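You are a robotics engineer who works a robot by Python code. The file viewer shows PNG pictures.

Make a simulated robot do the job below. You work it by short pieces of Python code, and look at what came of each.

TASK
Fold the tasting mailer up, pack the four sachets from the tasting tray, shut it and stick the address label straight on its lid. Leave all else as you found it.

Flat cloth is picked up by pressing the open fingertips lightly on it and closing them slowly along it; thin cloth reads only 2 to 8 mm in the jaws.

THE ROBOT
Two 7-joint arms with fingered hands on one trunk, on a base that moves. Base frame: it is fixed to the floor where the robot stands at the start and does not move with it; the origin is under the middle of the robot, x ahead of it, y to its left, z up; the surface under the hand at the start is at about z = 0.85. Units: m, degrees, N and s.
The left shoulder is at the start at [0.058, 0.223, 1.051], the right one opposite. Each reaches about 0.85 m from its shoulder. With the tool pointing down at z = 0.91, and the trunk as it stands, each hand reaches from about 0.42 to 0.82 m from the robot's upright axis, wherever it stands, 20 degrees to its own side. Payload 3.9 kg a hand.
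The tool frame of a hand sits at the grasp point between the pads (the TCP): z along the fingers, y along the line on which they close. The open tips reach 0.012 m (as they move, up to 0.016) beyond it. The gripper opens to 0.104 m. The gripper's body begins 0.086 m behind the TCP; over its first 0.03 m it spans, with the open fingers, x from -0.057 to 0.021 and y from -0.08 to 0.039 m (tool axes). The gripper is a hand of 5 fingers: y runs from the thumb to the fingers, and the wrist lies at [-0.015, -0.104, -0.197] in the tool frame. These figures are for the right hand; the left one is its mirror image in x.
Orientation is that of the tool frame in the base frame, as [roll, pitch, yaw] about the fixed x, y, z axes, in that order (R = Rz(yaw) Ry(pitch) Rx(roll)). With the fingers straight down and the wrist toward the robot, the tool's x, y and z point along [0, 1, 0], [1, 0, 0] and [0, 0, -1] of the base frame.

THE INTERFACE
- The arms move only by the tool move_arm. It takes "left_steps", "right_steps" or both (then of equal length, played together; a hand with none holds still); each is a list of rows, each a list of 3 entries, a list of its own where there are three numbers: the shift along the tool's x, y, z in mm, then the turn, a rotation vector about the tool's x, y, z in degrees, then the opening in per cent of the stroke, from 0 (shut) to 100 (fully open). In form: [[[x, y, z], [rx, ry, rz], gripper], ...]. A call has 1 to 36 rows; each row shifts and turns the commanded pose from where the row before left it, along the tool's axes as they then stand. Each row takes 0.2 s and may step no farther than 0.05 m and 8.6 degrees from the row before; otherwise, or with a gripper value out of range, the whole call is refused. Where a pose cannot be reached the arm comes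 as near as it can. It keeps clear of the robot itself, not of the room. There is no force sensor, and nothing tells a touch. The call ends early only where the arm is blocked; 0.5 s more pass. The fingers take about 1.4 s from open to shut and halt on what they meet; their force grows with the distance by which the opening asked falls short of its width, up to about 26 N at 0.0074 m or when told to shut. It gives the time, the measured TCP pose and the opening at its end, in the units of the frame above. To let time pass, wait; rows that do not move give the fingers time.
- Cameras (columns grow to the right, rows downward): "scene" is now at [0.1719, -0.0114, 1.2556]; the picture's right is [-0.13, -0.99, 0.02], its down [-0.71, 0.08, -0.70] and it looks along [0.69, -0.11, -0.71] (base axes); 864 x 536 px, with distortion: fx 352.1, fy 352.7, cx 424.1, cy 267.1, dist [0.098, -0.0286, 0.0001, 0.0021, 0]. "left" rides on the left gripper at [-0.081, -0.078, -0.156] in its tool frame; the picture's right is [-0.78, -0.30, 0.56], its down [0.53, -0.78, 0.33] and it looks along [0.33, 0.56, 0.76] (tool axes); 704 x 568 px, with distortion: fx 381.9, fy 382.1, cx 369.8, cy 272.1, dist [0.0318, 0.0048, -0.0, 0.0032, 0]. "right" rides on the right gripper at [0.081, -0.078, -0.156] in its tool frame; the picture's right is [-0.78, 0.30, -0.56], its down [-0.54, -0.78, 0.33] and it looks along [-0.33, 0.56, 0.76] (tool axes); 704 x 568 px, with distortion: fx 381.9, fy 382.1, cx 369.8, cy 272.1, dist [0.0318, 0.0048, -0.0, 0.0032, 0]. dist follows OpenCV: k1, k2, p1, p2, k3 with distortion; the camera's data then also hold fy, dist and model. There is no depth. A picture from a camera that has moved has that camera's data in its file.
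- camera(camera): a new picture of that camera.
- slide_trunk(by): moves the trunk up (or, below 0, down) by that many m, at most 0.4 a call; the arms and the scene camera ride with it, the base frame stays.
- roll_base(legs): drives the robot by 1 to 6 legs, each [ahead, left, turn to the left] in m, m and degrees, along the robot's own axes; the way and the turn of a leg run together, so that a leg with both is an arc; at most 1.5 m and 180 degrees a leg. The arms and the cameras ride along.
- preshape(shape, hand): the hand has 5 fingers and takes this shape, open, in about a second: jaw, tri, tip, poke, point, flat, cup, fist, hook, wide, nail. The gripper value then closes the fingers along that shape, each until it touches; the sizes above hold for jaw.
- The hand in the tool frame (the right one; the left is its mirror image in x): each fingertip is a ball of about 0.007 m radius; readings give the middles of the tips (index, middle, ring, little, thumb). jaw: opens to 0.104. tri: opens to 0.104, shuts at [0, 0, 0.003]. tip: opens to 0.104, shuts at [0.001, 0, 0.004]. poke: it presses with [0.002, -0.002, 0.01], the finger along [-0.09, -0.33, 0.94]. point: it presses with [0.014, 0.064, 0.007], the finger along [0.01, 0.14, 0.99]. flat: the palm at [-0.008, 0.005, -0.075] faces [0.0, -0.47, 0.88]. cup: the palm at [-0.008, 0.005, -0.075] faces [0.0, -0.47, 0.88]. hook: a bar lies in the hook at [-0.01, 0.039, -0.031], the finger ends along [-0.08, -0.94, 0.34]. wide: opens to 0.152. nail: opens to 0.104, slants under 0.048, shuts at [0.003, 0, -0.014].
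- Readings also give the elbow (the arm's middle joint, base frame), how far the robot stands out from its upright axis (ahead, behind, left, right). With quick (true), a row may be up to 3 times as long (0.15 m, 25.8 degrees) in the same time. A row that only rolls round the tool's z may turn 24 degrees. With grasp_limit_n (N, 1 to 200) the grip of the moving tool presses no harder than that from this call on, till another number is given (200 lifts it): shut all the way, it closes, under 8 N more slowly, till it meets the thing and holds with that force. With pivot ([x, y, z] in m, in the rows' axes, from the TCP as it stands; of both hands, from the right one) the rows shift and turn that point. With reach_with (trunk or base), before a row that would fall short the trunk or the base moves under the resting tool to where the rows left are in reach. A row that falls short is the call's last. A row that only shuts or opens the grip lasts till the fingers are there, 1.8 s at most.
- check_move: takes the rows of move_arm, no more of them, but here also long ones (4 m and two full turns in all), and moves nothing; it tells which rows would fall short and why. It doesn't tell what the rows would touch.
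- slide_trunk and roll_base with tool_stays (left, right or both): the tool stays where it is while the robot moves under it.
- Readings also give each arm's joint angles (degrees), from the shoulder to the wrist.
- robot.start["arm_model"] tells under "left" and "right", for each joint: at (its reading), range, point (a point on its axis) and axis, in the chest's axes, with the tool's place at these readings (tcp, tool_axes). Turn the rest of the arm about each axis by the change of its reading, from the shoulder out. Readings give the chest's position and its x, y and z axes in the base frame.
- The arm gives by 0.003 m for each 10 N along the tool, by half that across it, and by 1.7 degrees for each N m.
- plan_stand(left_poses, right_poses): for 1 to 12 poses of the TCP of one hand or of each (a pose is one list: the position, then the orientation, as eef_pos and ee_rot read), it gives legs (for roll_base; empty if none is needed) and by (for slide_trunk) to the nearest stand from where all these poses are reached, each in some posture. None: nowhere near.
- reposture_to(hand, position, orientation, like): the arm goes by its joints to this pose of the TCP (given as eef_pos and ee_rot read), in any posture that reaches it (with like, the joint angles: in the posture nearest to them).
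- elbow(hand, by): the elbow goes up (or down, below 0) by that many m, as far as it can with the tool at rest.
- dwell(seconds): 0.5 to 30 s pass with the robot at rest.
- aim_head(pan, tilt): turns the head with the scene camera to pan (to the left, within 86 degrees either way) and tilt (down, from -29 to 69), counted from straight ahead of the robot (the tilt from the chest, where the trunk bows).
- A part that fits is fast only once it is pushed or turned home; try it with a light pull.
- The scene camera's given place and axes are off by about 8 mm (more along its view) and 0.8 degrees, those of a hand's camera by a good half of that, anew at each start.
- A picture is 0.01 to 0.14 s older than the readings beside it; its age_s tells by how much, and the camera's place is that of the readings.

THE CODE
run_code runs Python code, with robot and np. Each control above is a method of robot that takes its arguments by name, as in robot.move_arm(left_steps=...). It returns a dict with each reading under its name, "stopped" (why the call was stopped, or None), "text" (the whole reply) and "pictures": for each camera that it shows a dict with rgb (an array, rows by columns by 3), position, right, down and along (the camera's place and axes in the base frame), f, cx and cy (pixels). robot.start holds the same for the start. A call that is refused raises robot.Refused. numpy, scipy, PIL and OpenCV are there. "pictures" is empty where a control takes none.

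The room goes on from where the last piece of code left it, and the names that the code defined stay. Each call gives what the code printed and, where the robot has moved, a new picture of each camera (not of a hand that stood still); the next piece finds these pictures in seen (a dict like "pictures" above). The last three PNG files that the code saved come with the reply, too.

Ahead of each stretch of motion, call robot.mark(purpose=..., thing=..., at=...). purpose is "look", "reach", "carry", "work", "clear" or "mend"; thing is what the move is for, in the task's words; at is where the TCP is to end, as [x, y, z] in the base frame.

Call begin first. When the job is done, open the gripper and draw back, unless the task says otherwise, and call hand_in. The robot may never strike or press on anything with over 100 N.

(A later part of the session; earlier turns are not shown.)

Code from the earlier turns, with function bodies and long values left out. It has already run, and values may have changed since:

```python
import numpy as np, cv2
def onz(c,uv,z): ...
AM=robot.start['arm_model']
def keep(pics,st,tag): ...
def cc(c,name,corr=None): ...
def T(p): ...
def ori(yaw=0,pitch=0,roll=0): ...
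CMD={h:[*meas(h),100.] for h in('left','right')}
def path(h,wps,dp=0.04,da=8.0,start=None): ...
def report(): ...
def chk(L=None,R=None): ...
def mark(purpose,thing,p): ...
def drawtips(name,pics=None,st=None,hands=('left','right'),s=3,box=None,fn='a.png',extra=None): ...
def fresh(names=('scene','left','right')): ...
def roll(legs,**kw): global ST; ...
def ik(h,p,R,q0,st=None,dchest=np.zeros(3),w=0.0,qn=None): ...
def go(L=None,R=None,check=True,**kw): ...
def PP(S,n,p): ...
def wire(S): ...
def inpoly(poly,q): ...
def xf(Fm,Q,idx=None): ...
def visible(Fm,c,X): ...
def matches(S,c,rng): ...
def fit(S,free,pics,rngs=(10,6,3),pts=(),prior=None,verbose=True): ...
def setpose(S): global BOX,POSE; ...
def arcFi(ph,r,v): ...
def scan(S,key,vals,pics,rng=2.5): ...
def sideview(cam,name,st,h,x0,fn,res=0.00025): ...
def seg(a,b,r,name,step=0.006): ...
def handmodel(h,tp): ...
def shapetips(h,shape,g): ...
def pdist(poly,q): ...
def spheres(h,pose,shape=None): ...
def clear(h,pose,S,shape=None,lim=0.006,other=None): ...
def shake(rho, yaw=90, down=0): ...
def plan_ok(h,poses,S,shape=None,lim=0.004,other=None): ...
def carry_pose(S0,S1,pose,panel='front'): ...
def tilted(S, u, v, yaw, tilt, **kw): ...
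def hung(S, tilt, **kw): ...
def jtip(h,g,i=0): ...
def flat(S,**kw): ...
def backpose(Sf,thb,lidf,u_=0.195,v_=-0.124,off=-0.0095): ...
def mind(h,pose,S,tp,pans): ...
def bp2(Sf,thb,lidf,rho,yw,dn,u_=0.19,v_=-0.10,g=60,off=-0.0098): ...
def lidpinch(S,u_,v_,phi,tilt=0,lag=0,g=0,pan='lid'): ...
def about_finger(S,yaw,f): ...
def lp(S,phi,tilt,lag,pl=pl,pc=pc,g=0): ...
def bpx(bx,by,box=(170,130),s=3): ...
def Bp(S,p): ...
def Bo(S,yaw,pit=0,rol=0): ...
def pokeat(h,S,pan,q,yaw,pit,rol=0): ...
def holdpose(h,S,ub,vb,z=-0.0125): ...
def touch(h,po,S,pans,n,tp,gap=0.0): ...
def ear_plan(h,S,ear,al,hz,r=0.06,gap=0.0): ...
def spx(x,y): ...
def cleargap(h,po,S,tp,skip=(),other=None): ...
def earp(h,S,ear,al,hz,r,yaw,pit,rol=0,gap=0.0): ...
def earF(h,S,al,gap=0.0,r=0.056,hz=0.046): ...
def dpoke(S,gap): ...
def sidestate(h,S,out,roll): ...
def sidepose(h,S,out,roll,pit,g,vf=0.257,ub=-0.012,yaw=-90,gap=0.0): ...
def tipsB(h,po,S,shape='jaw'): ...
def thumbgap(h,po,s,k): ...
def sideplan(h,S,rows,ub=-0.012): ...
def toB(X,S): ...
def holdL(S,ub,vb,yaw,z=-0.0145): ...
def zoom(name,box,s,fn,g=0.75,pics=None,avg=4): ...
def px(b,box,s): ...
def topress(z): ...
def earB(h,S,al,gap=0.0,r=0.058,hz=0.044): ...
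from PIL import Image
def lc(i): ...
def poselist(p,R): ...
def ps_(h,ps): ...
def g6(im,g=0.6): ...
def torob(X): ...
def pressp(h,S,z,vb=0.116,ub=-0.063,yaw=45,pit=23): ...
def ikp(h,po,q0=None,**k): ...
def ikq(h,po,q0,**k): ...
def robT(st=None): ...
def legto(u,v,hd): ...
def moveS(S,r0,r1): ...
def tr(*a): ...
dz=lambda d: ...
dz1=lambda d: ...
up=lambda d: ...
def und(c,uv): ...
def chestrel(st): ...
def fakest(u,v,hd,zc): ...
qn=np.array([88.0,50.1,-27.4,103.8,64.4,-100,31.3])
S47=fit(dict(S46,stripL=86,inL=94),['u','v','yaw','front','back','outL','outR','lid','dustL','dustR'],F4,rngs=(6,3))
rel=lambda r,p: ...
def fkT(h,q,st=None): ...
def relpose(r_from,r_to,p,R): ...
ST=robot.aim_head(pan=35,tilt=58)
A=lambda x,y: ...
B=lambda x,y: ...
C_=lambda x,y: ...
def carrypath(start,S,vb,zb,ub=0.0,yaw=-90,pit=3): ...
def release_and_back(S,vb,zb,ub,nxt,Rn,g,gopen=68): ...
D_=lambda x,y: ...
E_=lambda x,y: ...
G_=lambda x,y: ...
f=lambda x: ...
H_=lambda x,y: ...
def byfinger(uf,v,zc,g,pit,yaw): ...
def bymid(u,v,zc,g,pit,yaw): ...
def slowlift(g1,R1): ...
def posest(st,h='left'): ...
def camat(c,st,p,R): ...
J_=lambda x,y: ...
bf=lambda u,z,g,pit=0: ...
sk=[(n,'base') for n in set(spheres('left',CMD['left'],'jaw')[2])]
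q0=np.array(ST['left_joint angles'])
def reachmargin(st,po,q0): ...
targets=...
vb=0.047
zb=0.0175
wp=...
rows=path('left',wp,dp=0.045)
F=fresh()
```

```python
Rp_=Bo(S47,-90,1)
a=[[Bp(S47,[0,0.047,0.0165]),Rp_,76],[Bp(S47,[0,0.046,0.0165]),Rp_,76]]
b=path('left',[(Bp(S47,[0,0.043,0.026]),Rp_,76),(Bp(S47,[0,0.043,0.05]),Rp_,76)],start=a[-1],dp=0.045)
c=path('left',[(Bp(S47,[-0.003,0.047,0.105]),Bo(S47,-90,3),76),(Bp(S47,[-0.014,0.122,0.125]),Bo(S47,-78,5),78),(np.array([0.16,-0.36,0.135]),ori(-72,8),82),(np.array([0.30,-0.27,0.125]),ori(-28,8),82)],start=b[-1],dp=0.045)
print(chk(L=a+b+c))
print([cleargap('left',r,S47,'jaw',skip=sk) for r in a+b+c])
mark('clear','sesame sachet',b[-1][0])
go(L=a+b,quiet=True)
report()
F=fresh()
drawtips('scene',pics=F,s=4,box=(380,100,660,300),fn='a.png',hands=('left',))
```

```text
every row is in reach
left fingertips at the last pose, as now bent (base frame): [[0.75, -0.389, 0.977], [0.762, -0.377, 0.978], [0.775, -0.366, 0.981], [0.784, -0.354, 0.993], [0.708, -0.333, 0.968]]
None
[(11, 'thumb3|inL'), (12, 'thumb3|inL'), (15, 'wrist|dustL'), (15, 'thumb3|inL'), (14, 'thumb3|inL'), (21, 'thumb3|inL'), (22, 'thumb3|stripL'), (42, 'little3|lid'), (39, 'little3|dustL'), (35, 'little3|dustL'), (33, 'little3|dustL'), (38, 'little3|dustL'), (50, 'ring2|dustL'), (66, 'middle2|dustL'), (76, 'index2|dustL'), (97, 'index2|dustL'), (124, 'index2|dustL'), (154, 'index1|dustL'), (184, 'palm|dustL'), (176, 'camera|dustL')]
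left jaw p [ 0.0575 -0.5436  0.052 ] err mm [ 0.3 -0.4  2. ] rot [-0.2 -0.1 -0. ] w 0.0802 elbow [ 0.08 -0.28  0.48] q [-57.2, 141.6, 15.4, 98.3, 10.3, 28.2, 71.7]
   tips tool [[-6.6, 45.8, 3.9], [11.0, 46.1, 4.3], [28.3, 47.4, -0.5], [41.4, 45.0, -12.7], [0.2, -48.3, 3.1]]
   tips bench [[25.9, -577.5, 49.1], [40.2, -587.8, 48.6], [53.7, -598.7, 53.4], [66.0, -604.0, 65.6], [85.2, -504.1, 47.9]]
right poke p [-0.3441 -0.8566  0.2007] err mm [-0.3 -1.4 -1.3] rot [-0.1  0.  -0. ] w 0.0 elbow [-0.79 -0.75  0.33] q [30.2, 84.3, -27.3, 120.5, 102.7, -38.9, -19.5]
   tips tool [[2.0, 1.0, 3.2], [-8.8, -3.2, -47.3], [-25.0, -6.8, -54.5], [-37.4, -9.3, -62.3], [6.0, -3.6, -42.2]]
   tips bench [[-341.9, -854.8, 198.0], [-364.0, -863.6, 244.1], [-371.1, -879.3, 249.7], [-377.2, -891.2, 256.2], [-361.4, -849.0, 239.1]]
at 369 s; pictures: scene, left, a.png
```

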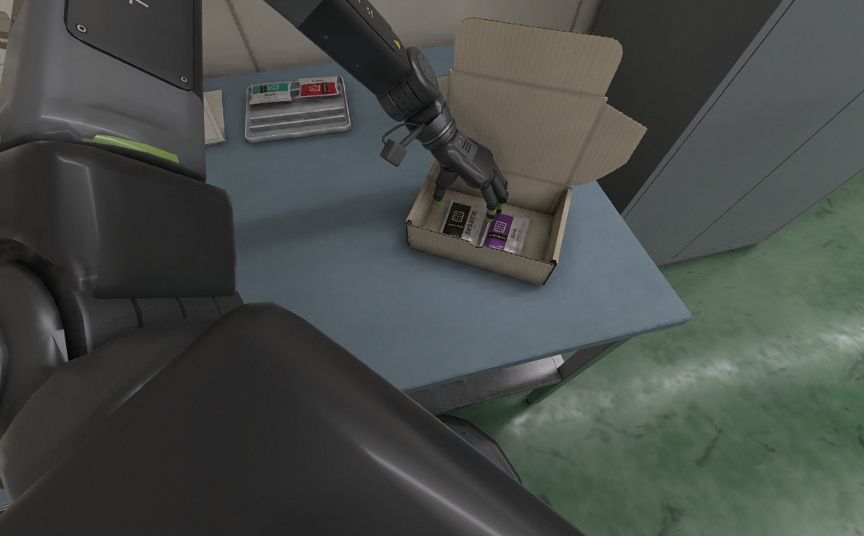

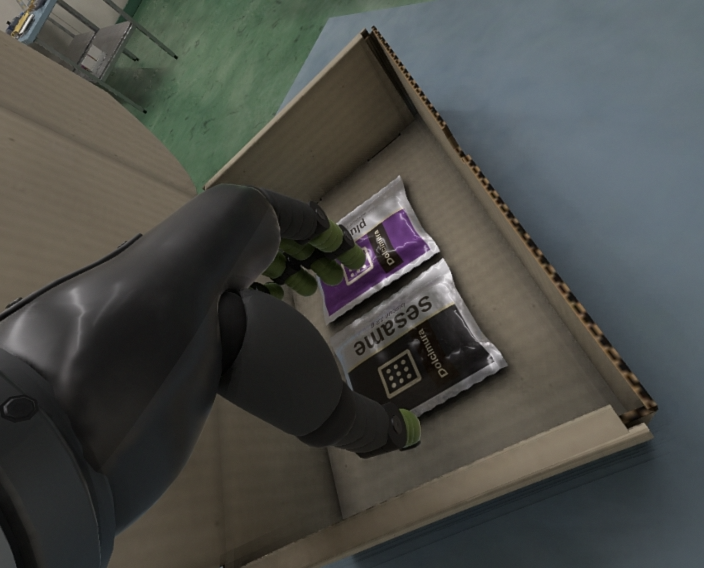

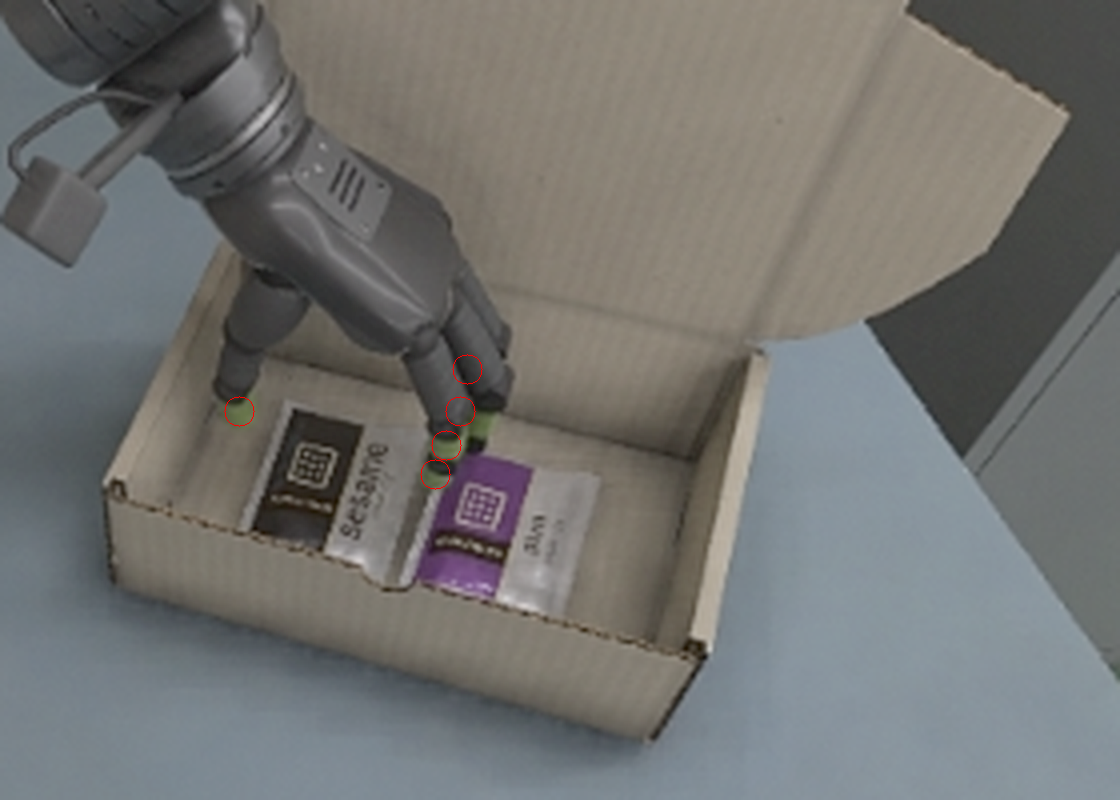

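```python
keep(F,ST,'ses_in')
zoom('scene',(235,65,365,150),10,'a.png',avg=6)
r_old=robT(); r_new=np.array([-0.388,-0.352,-64.])
st=fakest(*r_new,1.2085)
targets={'cherry':byfinger(0.579,-0.326,0.0265,82,4,-4.5),'cherry_p':byfinger(0.558,-0.326,0.0265,82,0,-4.5),'cherry_lo':byfinger(0.560,-0.326,0.014,74,1,-4.5),'mint':byfinger(0.586,-0.215,0.0265,82,5,-3.5),'mint_p':byfinger(0.565,-0.215,0.0265,82,0,-3.5),'mint_lo':byfinger(0.567,-0.215,0.014,74,1,-3.5),'mint_cl':byfinger(0.562,-0.215,0.014,54,1,-3.5),'mint_up':byfinger(0.555,-0.215,0.04,54,3,-3.5)}
for k,po in targets.items():
    q,e,el,m=reachmargin(st,po,q0); print('   ',k,np.round(q),round(e,1),np.round(el,2),round(m,1))
for pre in ([0.20,-0.20,0.135,-30],[0.22,-0.24,0.135,-40],[0.25,-0.18,0.13,-15]):
    out=[]
    for f in np.linspace(0,1,5):
        p,R_=relpose(r_old,r_old+(r_new-r_old)*f,np.array(pre[:3]),ori(pre[3],8))
        out.append(cleargap('left',[p,R_,82],S47,'jaw'))
    print(pre,np.round(p,3),out)
print(legto(*r_new))
```

```text
cherry [ 33.  65.  -8.  35.  44. -47.  20.] 0.0 [ 0.12 -0.22  0.25] 32.6
    cherry_p [ 27.  67.  -8.  41.  48. -52.  23.] 0.0 [ 0.12 -0.2   0.25] 39.2
    cherry_lo [ 30.  65.  -9.  37.  47. -49.  21.] 0.0 [ 0.12 -0.21  0.25] 35.3
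    mint [ 19.  67.  15.  28.  49. -44.   2.] 0.0 [ 0.12 -0.18  0.25] 26.2
    mint_p [ 14.  66.  24.  35.  44. -53.   3.] 0.0 [ 0.11 -0.17  0.24] 32.6
    mint_lo [ 18.  67.  14.  30.  51. -48.   3.] 0.0 [ 0.11 -0.18  0.25] 27.5
    mint_cl [ 25.  68.   9.  24.  51. -46.  -1.] 0.0 [ 0.12 -0.19  0.25] 22.1
    mint_up [ 10.  65.  30.  39.  41. -53.   5.] 0.0 [ 0.1  -0.17  0.23] 37.5
[0.2, -0.2, 0.135, -30] [ 0.236 -0.345  0.135] [(242, 'index2|dustL'), (207, 'index2|dustL'), (172, 'index2|dustL'), (138, 'index2|dustL'), (106, 'index1|dustL')]
[0.22, -0.24, 0.135, -40] [ 0.246 -0.388  0.135] [(199, 'index2|dustL'), (165, 'index2|dustL'), (131, 'index2|dustL'), (99, 'index1|dustL'), (71, 'index1|dustL')]
[0.25, -0.18, 0.13, -15] [ 0.29  -0.337  0.13 ] [(243, 'camera|dustL'), (212, 'camera|dustL'), (182, 'camera|dustL'), (152, 'camera|dustL'), (125, 'camera|dustL')]
[0.0033, 0.0171, -14.02]
at 369 s; pictures: a.png
```

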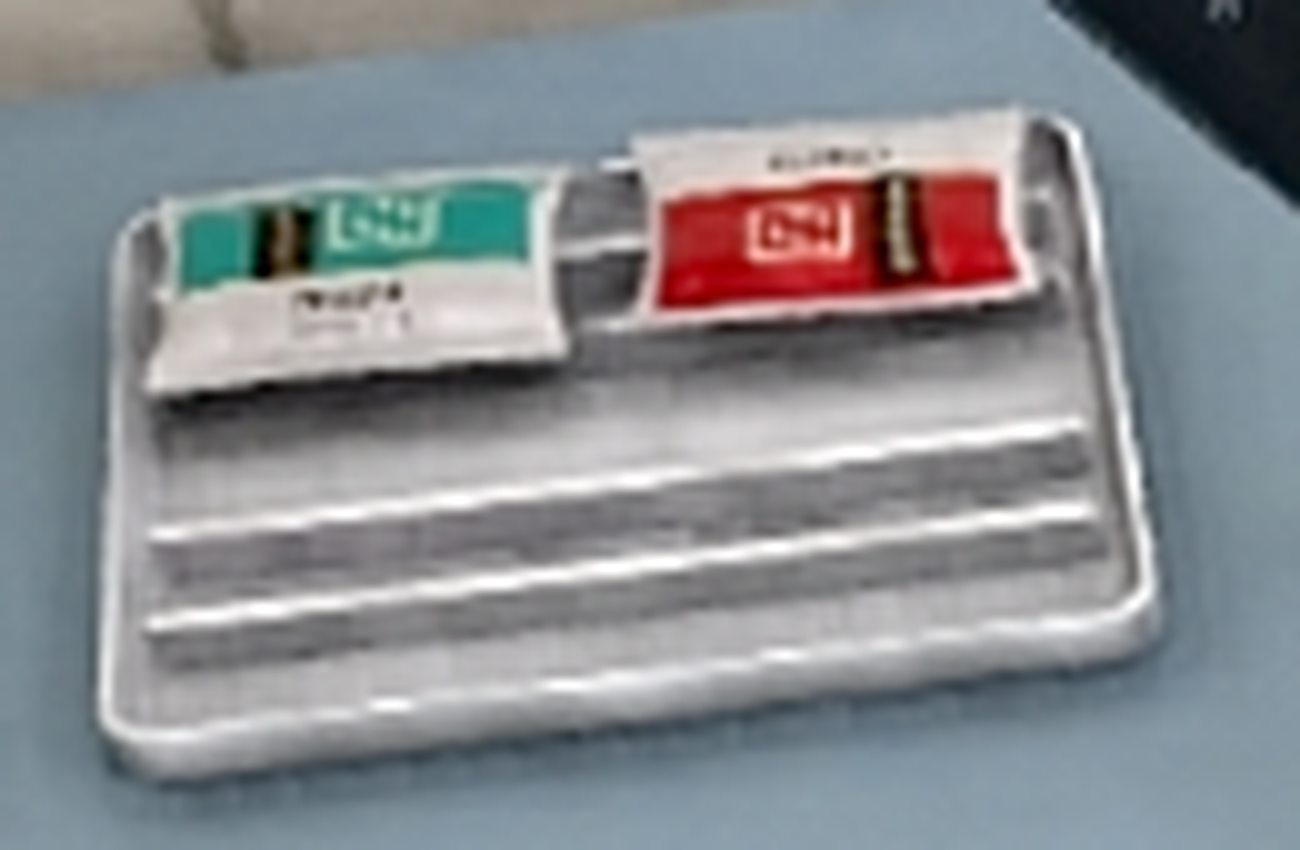

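```python
cs=cc(F['scene'],'scene')
K_=lambda x,y:(235+x/10-0.5,65+y/10-0.5)
for n,uv,z in [('cherry FL',(630,137),.0215),('cherry FR',(1027,106),.0215),('cherry NR',(1046,294),.0215),('cherry NL',(640,326),.0215),('mint FL',(158,198),.0215),('mint FR',(574,164),.0215),('mint NR',(570,356),.0215),('mint NL',(146,393),.0215),
  ('r1 L',(148,628),.0155),('r1 R',(1092,510),.0155),('r2 L',(150,537),.0155),('r2 R',(1082,427),.0155),('r3 m',(605,326),.0155),('r4 m',(600,246),.0155),('farrim m',(612,163),.0155),('nearrim m',(600,680),.0155)]:
    print(n,np.round(T(onz(cs,K_(*uv),0.85+z)),4))
```

```text
cherry FL [[ 0.5731 -0.2829  0.0215]]
cherry FR [[ 0.5626 -0.3781  0.0215]]
cherry NR [[ 0.4888 -0.372   0.0215]]
cherry NL [[ 0.4996 -0.2784  0.0215]]
mint FL [[ 0.5742 -0.1727  0.0215]]
mint FR [[ 0.5654 -0.2689  0.0215]]
mint NR [[ 0.4923 -0.2618  0.0215]]
mint NL [[ 0.5007 -0.1677  0.0215]]
r1 L [[ 0.4271 -0.1633  0.0155]]
r1 R [[ 0.4176 -0.3707  0.0155]]
r2 L [[ 0.4583 -0.1646  0.0155]]
r2 R [[ 0.4474 -0.3729  0.0155]]
r3 m [[ 0.5111 -0.2694  0.0155]]
r4 m [[ 0.5419 -0.271   0.0155]]
farrim m [[ 0.574  -0.2767  0.0155]]
nearrim m [[ 0.387  -0.2574  0.0155]]
at 369 s; pictures: none, as the robot has not moved
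```

```python
c=path('left',[(Bp(S47,[-0.003,0.047,0.105]),Bo(S47,-90,3),76),(Bp(S47,[-0.014,0.122,0.125]),Bo(S47,-78,5),78),(np.array([0.16,-0.36,0.135]),ori(-72,8),82),(np.array([0.25,-0.22,0.13]),ori(-22,8),82)],dp=0.045)
print(len(c),[cleargap('left',r,S47,'jaw',skip=sk)[0] for r in c])
mark('reach','cherry sachet',[0.53,-0.328,0.03])
go(L=c,quiet=True)
report()
```

```text
17 [14, 21, 22, 42, 39, 35, 33, 38, 50, 66, 82, 104, 129, 156, 184, 213, 223]
left jaw p [ 0.2498 -0.2212  0.1319] err mm [-0.2 -1.2  1.9] rot [ 0.  -0.3  0. ] w 0.0864 elbow [-0.03 -0.02  0.53] q [15.7, 124.1, -57.4, 115.4, 25.9, -15.1, 101.9]
   tips tool [[-6.2, 49.6, 3.8], [11.1, 49.8, 4.5], [28.3, 50.2, -0.1], [43.4, 50.7, -15.1], [0.5, -51.8, 3.3]]
   tips bench [[293.5, -245.6, 135.1], [300.3, -229.7, 134.3], [306.6, -213.6, 138.8], [310.8, -198.9, 153.7], [202.9, -201.7, 121.4]]
right poke p [-0.3449 -0.8561  0.2021] err mm [-1.  -0.9  0.1] rot [-0.1 -0.1 -0. ] w 0.0 elbow [-0.79 -0.75  0.33] q [30.3, 84.3, -27.3, 120.5, 102.7, -38.9, -19.4]
   tips tool [[2.0, 1.0, 3.2], [-8.8, -3.2, -47.3], [-25.0, -6.8, -54.5], [-37.4, -9.3, -62.3], [6.0, -3.6, -42.2]]
   tips bench [[-342.7, -854.3, 199.4], [-364.7, -863.1, 245.5], [-371.9, -878.7, 251.1], [-377.9, -890.6, 257.7], [-362.1, -848.5, 240.5]]
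at 373 s; pictures: scene, left
```

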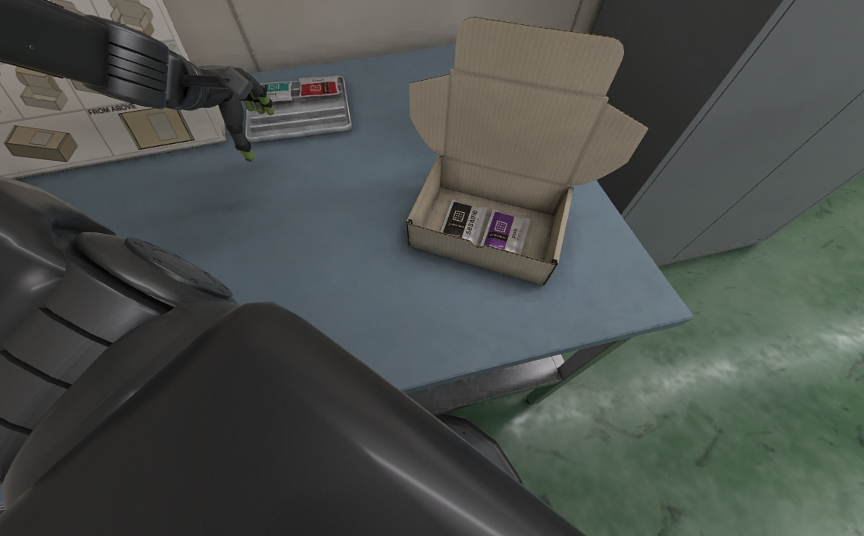

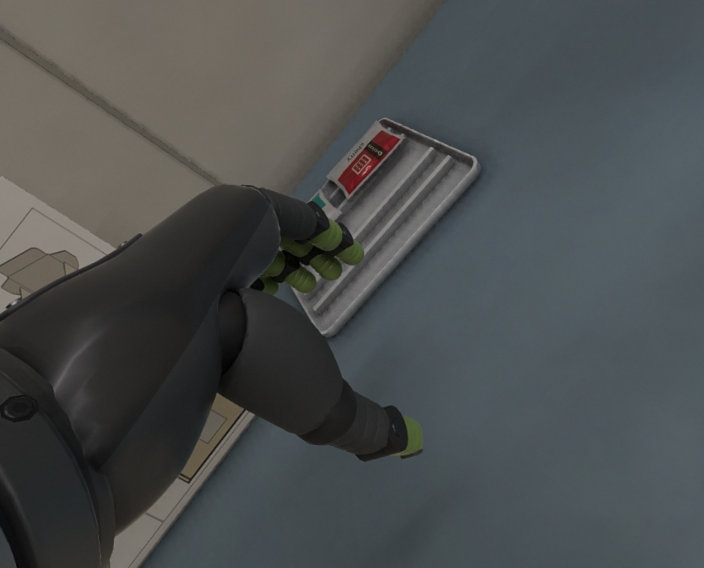

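```python
F=fresh(); keep(F,ST,'two_in')
r_new=np.array([-0.390,-0.352,-64.5])
roll([legto(*r_new)])
ST=robot.aim_head(pan=46,tilt=56)
print(robT()); report()
```

```text
robot [-0.392 -0.35   0.   ] -64.27624787980942 [0.464, 0.355, 0.662, 0.618]
[ -0.39203024  -0.34963759 -64.27624788]
left jaw p [ 0.2787 -0.3828  0.131 ] err mm [0.2 0.1 0.2] rot [0. 0. 0.] w 0.0864 elbow [ 0.05 -0.12  0.52] q [15.7, 124.1, -57.4, 115.4, 25.9, -15.2, 101.9]
   tips tool [[-6.2, 49.6, 3.8], [11.1, 49.8, 4.5], [28.3, 50.2, -0.1], [43.4, 50.7, -15.1], [0.5, -51.8, 3.3]]
   tips bench [[315.0, -417.3, 134.3], [325.5, -403.5, 133.5], [335.5, -389.5, 138.0], [343.2, -376.3, 152.9], [238.1, -352.3, 120.4]]
right poke p [-0.4567 -0.8495  0.2009] err mm [ 0.4 -0.   0. ] rot [0. 0. 0.] w 0.0 elbow [-0.86 -0.64  0.33] q [30.3, 84.3, -27.3, 120.5, 102.7, -38.9, -19.4]
   tips tool [[2.0, 1.0, 3.2], [-8.8, -3.2, -47.3], [-25.0, -6.8, -54.5], [-37.4, -9.3, -62.3], [6.0, -3.6, -42.2]]
   tips bench [[-454.2, -848.3, 198.2], [-477.6, -851.3, 244.3], [-488.4, -864.7, 250.0], [-497.2, -874.7, 256.5], [-471.5, -837.8, 239.3]]
at 376 s; pictures: scene, right, left
```

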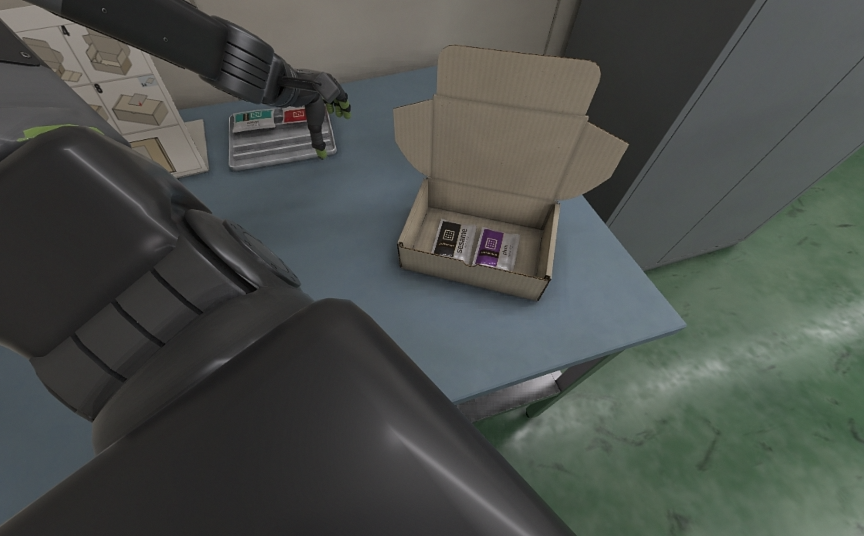

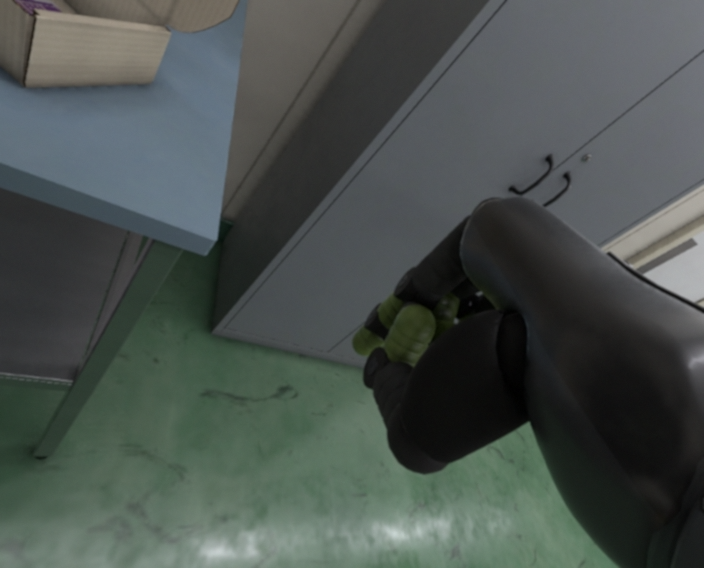

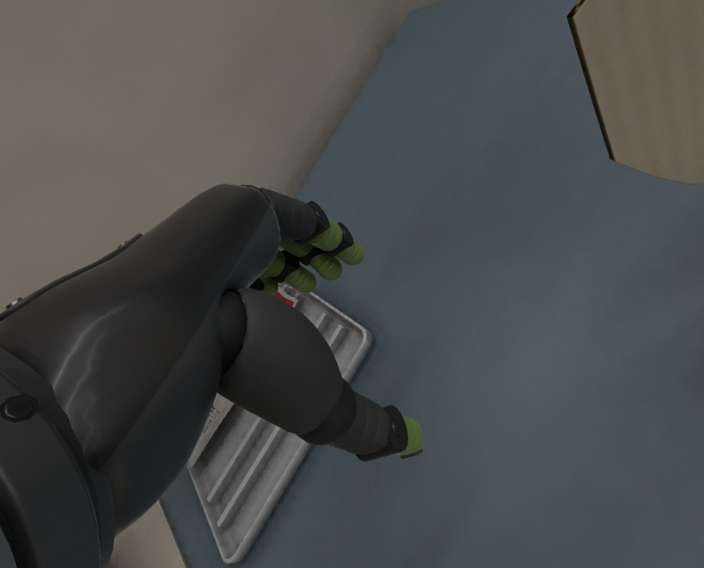

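```python
po=byfinger(0.577,-0.332,0.052,84,4,-5.5)
rows=path('left',[(np.array([0.44,-0.34,0.095]),ori(-12,6),84),po],dp=0.045)
rows+=path('left',[po],start=rows[-1])[:0]
mark('reach','cherry sachet',byfinger(0.555,-0.332,0.0142,56,0,-5.5)[0])
go(L=rows,quiet=True); report()
F=fresh(); keep(F,ST,'over_cherry')
drawtips('left',pics=F,s=3,box=(200,60,600,520),fn='a.png',hands=('left',))
zoom('scene',(220,70,380,190),7,'b.png')
```

```text
left jaw p [ 0.5272 -0.3294  0.0522] err mm [1.  0.2 0.2] rot [ 0.1 -0.   0.4] w 0.0881 elbow [ 0.13 -0.21  0.27] q [34.0, 70.9, -20.9, 38.6, 54.5, -47.0, 23.0]
   tips tool [[-6.0, 50.1, 4.5], [10.9, 50.8, 4.1], [27.7, 51.1, -0.4], [43.4, 50.7, -15.1], [-0.5, -52.2, 3.2]]
   tips bench [[576.6, -340.6, 51.1], [579.0, -323.8, 51.6], [580.7, -307.1, 56.1], [580.9, -291.4, 70.7], [475.6, -324.6, 45.5]]
right poke p [-0.4547 -0.8496  0.2006] err mm [ 2.5 -0.1 -0.3] rot [-0.   0.1  0. ] w 0.0 elbow [-0.86 -0.64  0.33] q [30.3, 84.3, -27.3, 120.5, 102.8, -39.0, -19.4]
   tips tool [[2.0, 1.0, 3.2], [-8.8, -3.2, -47.3], [-25.0, -6.8, -54.5], [-37.4, -9.3, -62.3], [6.0, -3.6, -42.2]]
   tips bench [[-452.1, -848.3, 197.9], [-475.6, -851.4, 244.0], [-486.4, -864.8, 249.6], [-495.2, -874.9, 256.1], [-469.4, -837.9, 239.0]]
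at 380 s; pictures: scene, left, a.png, b.png
```

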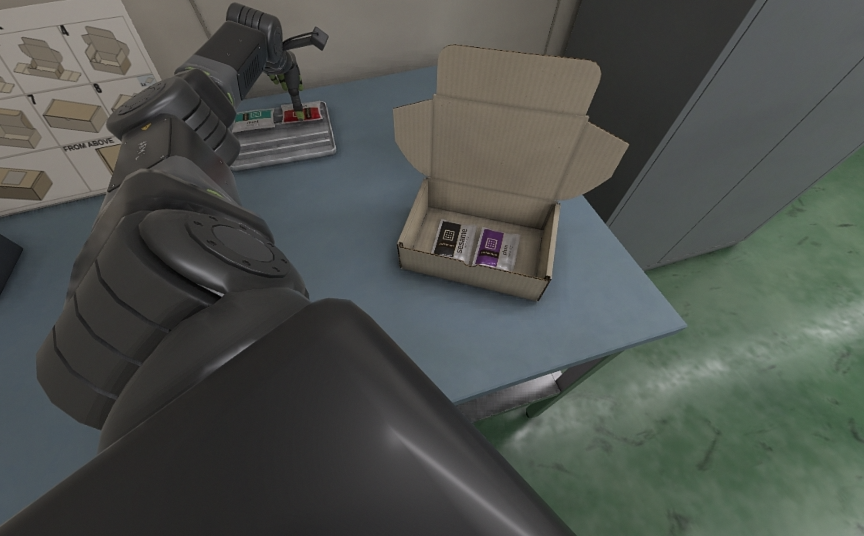

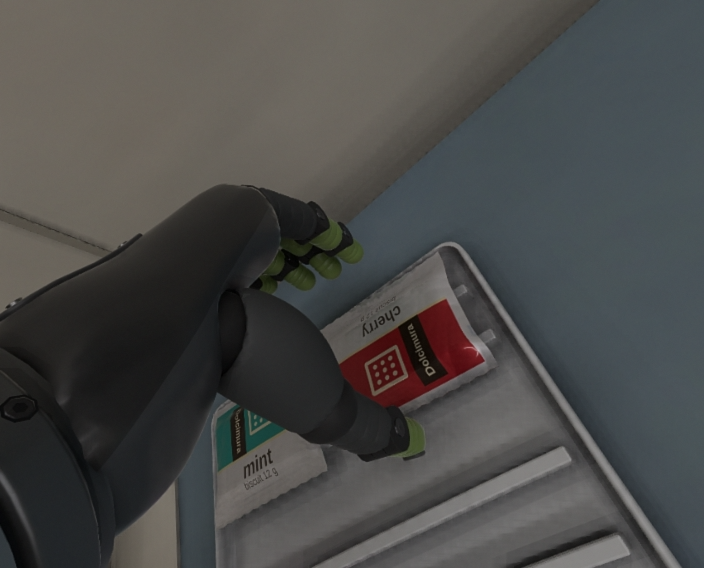

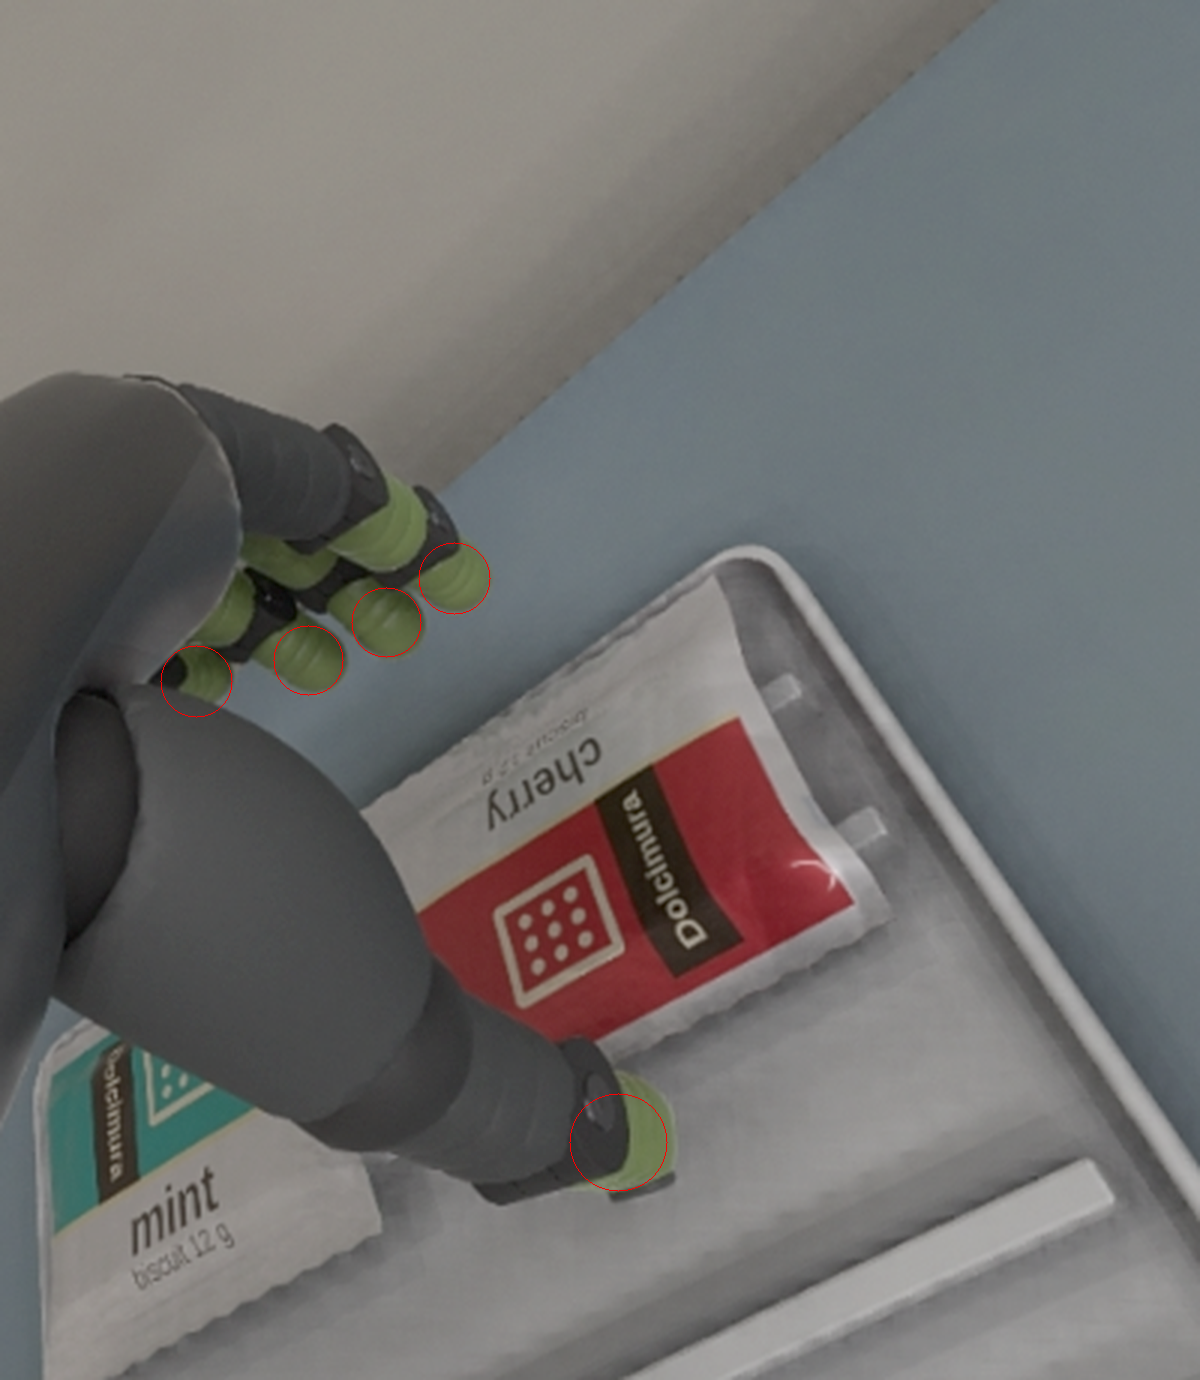

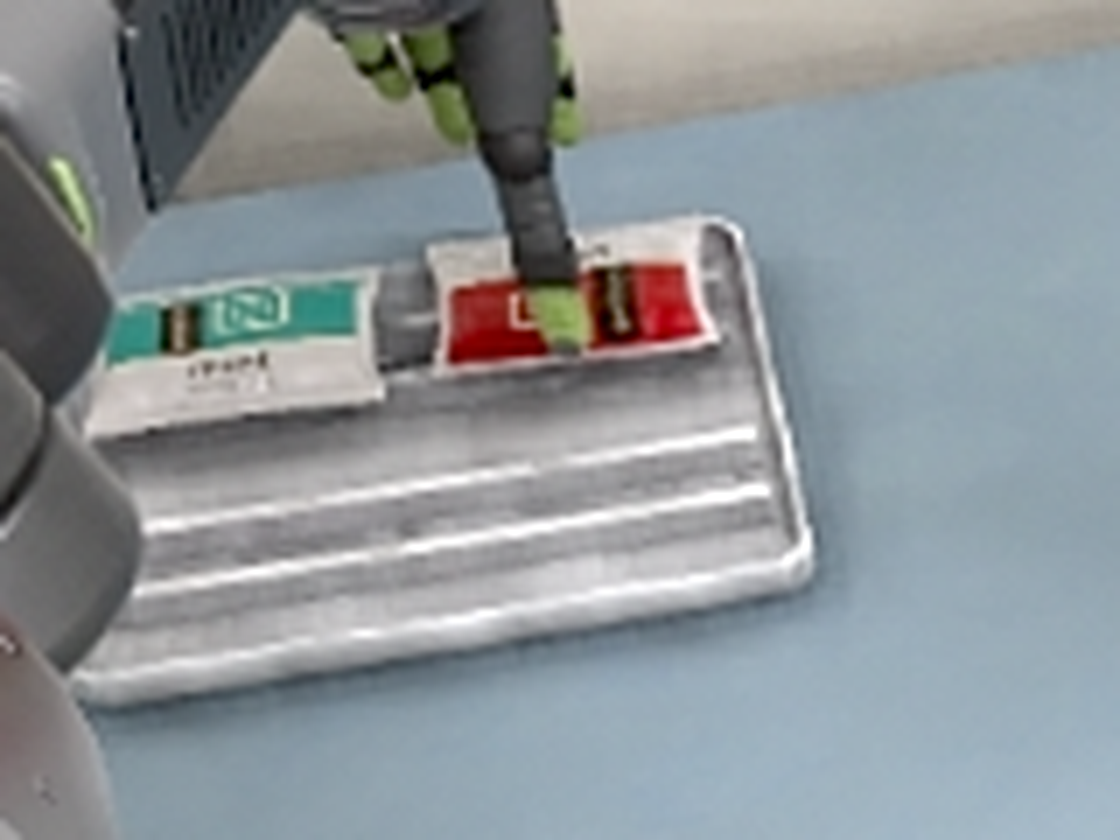

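```python
cl=cc(F['left'],'left'); cs=cc(F['scene'],'scene')
K_=lambda x,y:(200+x/3-0.5,60+y/3-0.5); K2=lambda x,y:(220+x/7-0.5,70+y/7-0.5)
for n,uv,z,uv2 in [('ch FR',(714,574),.0215,(700,213)),('ch far mid',(520,705),.0215,None),('ch far L',(362,812),.0215,None),('ch NR',(893,915),.0215,(720,345)),('ch near mid',(625,1062),.0215,None),('mint NR',(383,1228),.0215,(386,398)),('mint near2',(130,1368),.0215,None),
 ('r4 end',(796,682),.0155,None),('r3 end',(881,820),.0155,None),('r2 end',(1102,1177),.0155,(756,432)),('r2 mid',(700,1360),.0155,None),('farrim',(690,577),.0155,None),('farrim2',(640,613),.0155,None)]:
    print(n,np.round(T(onz(cl,K_(*uv),0.85+z)),4), '' if uv2 is None else (np.round(T(onz(cs,K2(*uv2),0.85+z)),4),np.round(T(tr((cl,K_(*uv)),(cs,K2(*uv2)))),4)))
```

```text
ch FR [[ 0.5616 -0.3775  0.0215]] (array([[ 0.5641, -0.3771,  0.0215]]), array([ 0.56  , -0.3774,  0.0238]))
ch far mid [[ 0.5661 -0.3299  0.0215]] 
ch far L [[ 0.5703 -0.2857  0.0215]] 
ch NR [[ 0.4895 -0.3704  0.0215]] (array([[ 0.4884, -0.3708,  0.0215]]), array([ 0.4898, -0.3705,  0.0207]))
ch near mid [[ 0.4934 -0.3195  0.0215]] 
mint NR [[ 0.4929 -0.2629  0.0215]] (array([[ 0.4932, -0.2612,  0.0215]]), array([ 0.4935, -0.2616,  0.0207]))
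mint near2 [[ 0.4981 -0.1955  0.0215]] 
r4 end [[ 0.5356 -0.3778  0.0155]] 
r3 end [[ 0.5055 -0.3763  0.0155]] 
r2 end [[ 0.4489 -0.3732  0.0155]] (array([[ 0.4481, -0.3741,  0.0155]]), array([ 0.4489, -0.3736,  0.015 ]))
r2 mid [[ 0.4529 -0.3086  0.0155]] 
farrim [[ 0.5693 -0.3725  0.0155]] 
farrim2 [[ 0.5701 -0.36    0.0155]]
at 380 s; pictures: none, as the robot has not moved
```

```python
bf=lambda u,z,g,pit=0:byfinger(u,-0.332,z,g,pit,-4.5)
rows=[bf(0.5765,0.040,78,3),bf(0.576,0.029,78,2),bf(0.5755,0.026,78,2),bf(0.569,0.026,78,1),bf(0.562,0.026,78,0),bf(0.555,0.026,78,0),bf(0.555,0.026,78,0),bf(0.5565,0.021,74,0),bf(0.557,0.0148,74,0.5)]
go(L=rows,quiet=True); report()
F=fresh()
drawtips('left',pics=F,s=3,box=(200,120,600,520),fn='a.png',hands=('left',))
zoom('scene',(220,70,380,190),7,'b.png')
```

```text
left jaw p [ 0.513  -0.3294  0.0191] err mm [1.5 1.5 1.1] rot [ 0.1 -0.1  0.1] w 0.0761 elbow [ 0.13 -0.21  0.26] q [32.7, 68.7, -20.5, 36.8, 54.9, -47.9, 23.4]
   tips tool [[-5.7, 45.2, 4.5], [9.9, 45.9, 3.5], [28.1, 46.9, -0.4], [43.1, 47.2, -13.6], [0.2, -46.0, 2.4]]
   tips bench [[557.6, -338.7, 14.9], [559.5, -323.2, 15.9], [561.9, -305.1, 19.8], [563.4, -290.2, 33.0], [467.1, -325.5, 16.4]]
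right poke p [-0.4546 -0.8494  0.2007] err mm [ 2.6  0.  -0.2] rot [-0.   0.1  0. ] w 0.0 elbow [-0.86 -0.64  0.33] q [30.3, 84.3, -27.3, 120.5, 102.8, -39.0, -19.4]
   tips tool [[2.0, 1.0, 3.2], [-8.8, -3.2, -47.3], [-25.0, -6.8, -54.5], [-37.4, -9.3, -62.3], [6.0, -3.6, -42.2]]
   tips bench [[-452.1, -848.2, 198.0], [-475.5, -851.3, 244.1], [-486.3, -864.7, 249.7], [-495.1, -874.7, 256.2], [-469.4, -837.8, 239.1]]
at 382 s; pictures: scene, left, a.png, b.png
```

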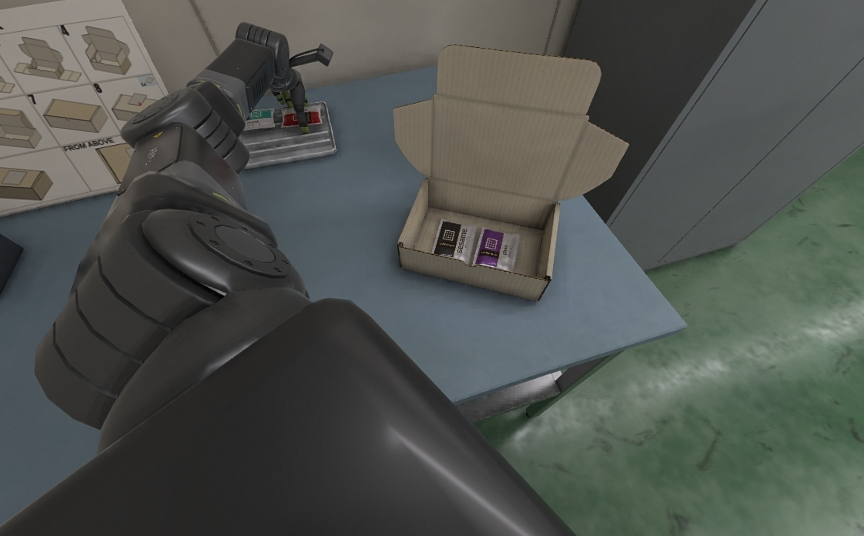

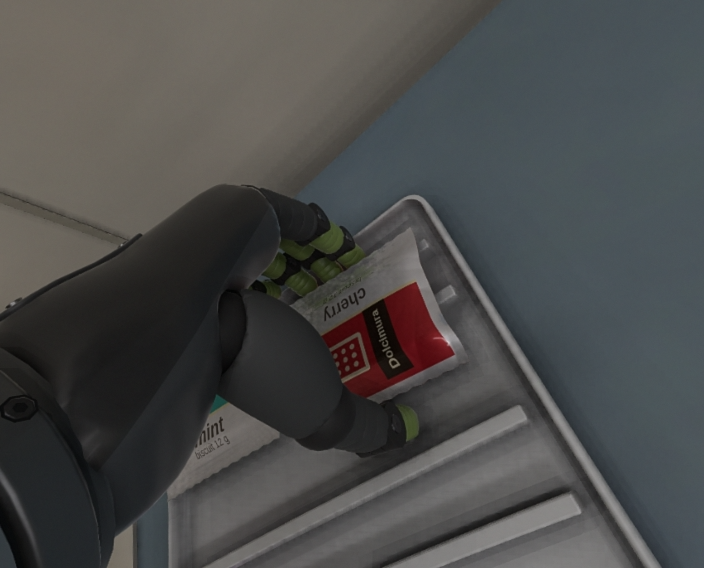

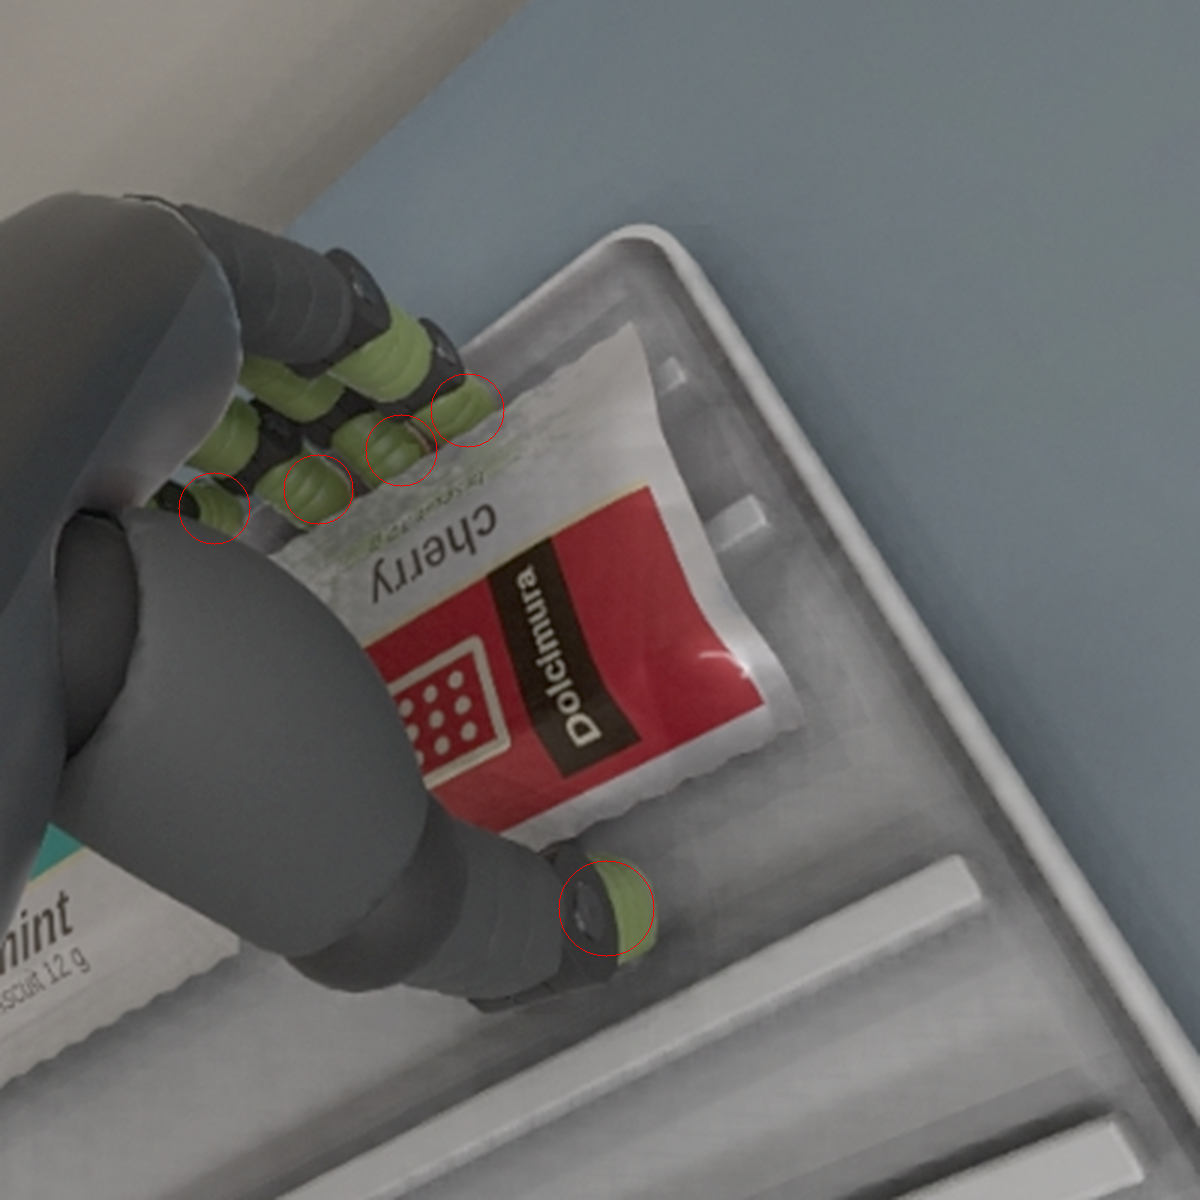

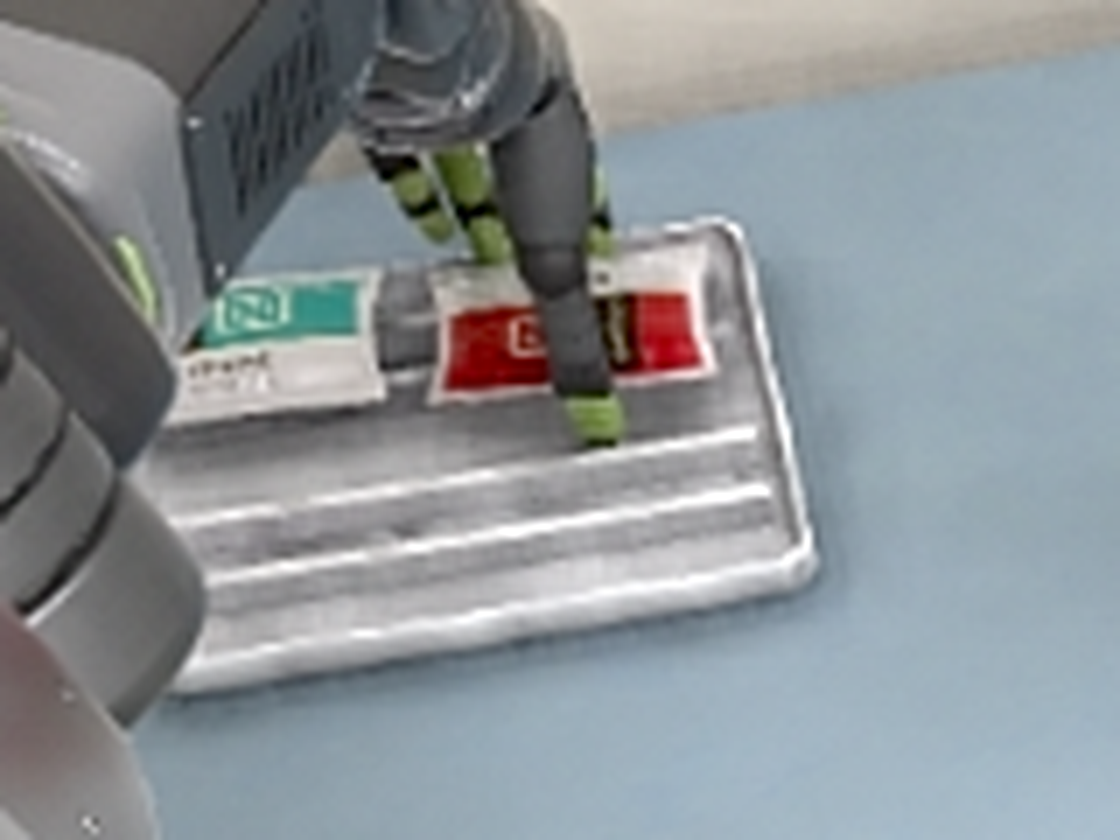

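```python
def cradle(bf,u0,z,g0,gs=(70,66,62,58,54)):
    rows=[]; prev=g0
    for i,g in enumerate(gs):
        p,R_,_=bf(u0-0.0006*(i+1),z,prev,0.5); rows.append([p,R_,g]); prev=g
    rows+= [bf(u0-0.0035,z,gs[-1],0.5)]*2
    return rows
def liftrows(start,g):
    p0,R0,g0=start
    return [[p0+[0,0,0.004],R0,g0],[p0+[-0.0005,0,0.009],R0,g],[p0+[-0.002,0,0.016],R0,g],[p0+[-0.006,0,0.028],R0,g]]
rows=cradle(bf,0.557,0.0145,74,gs=(70,66.5,63,59.5,56))
go(L=rows,quiet=True,grasp_limit_n=4)
print(ST['left_gripper_width'],np.round(np.array(ST['left_fingertips'])*1000,1).tolist())
Fm=ST['pictures']
Image.fromarray(Fm['left']['rgb']).save('c.png')
mark('carry','cherry sachet',Bp(S47,[0,-0.036,0.03]))
go(L=liftrows(CMD['left'],52),quiet=True); report()
F=fresh()
drawtips('left',pics=F,s=3,box=(200,120,600,520),fn='a.png',hands=('left',))
zoom('scene',(220,70,380,190),7,'b.png')
```

```text
0.0615 [[-5.6, 39.9, 3.8], [10.6, 37.7, 4.9], [28.6, 39.0, 0.1], [43.3, 40.3, -11.6], [-0.3, -35.9, 2.6]]
Traceback (most recent call last):
  File "code237", line 14, in <module>
    Image.fromarray(Fm['left']['rgb']).save('c.png')
                    ~~^^^^^^^^
KeyError: 'left'
at 384 s; pictures: scene, left
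```

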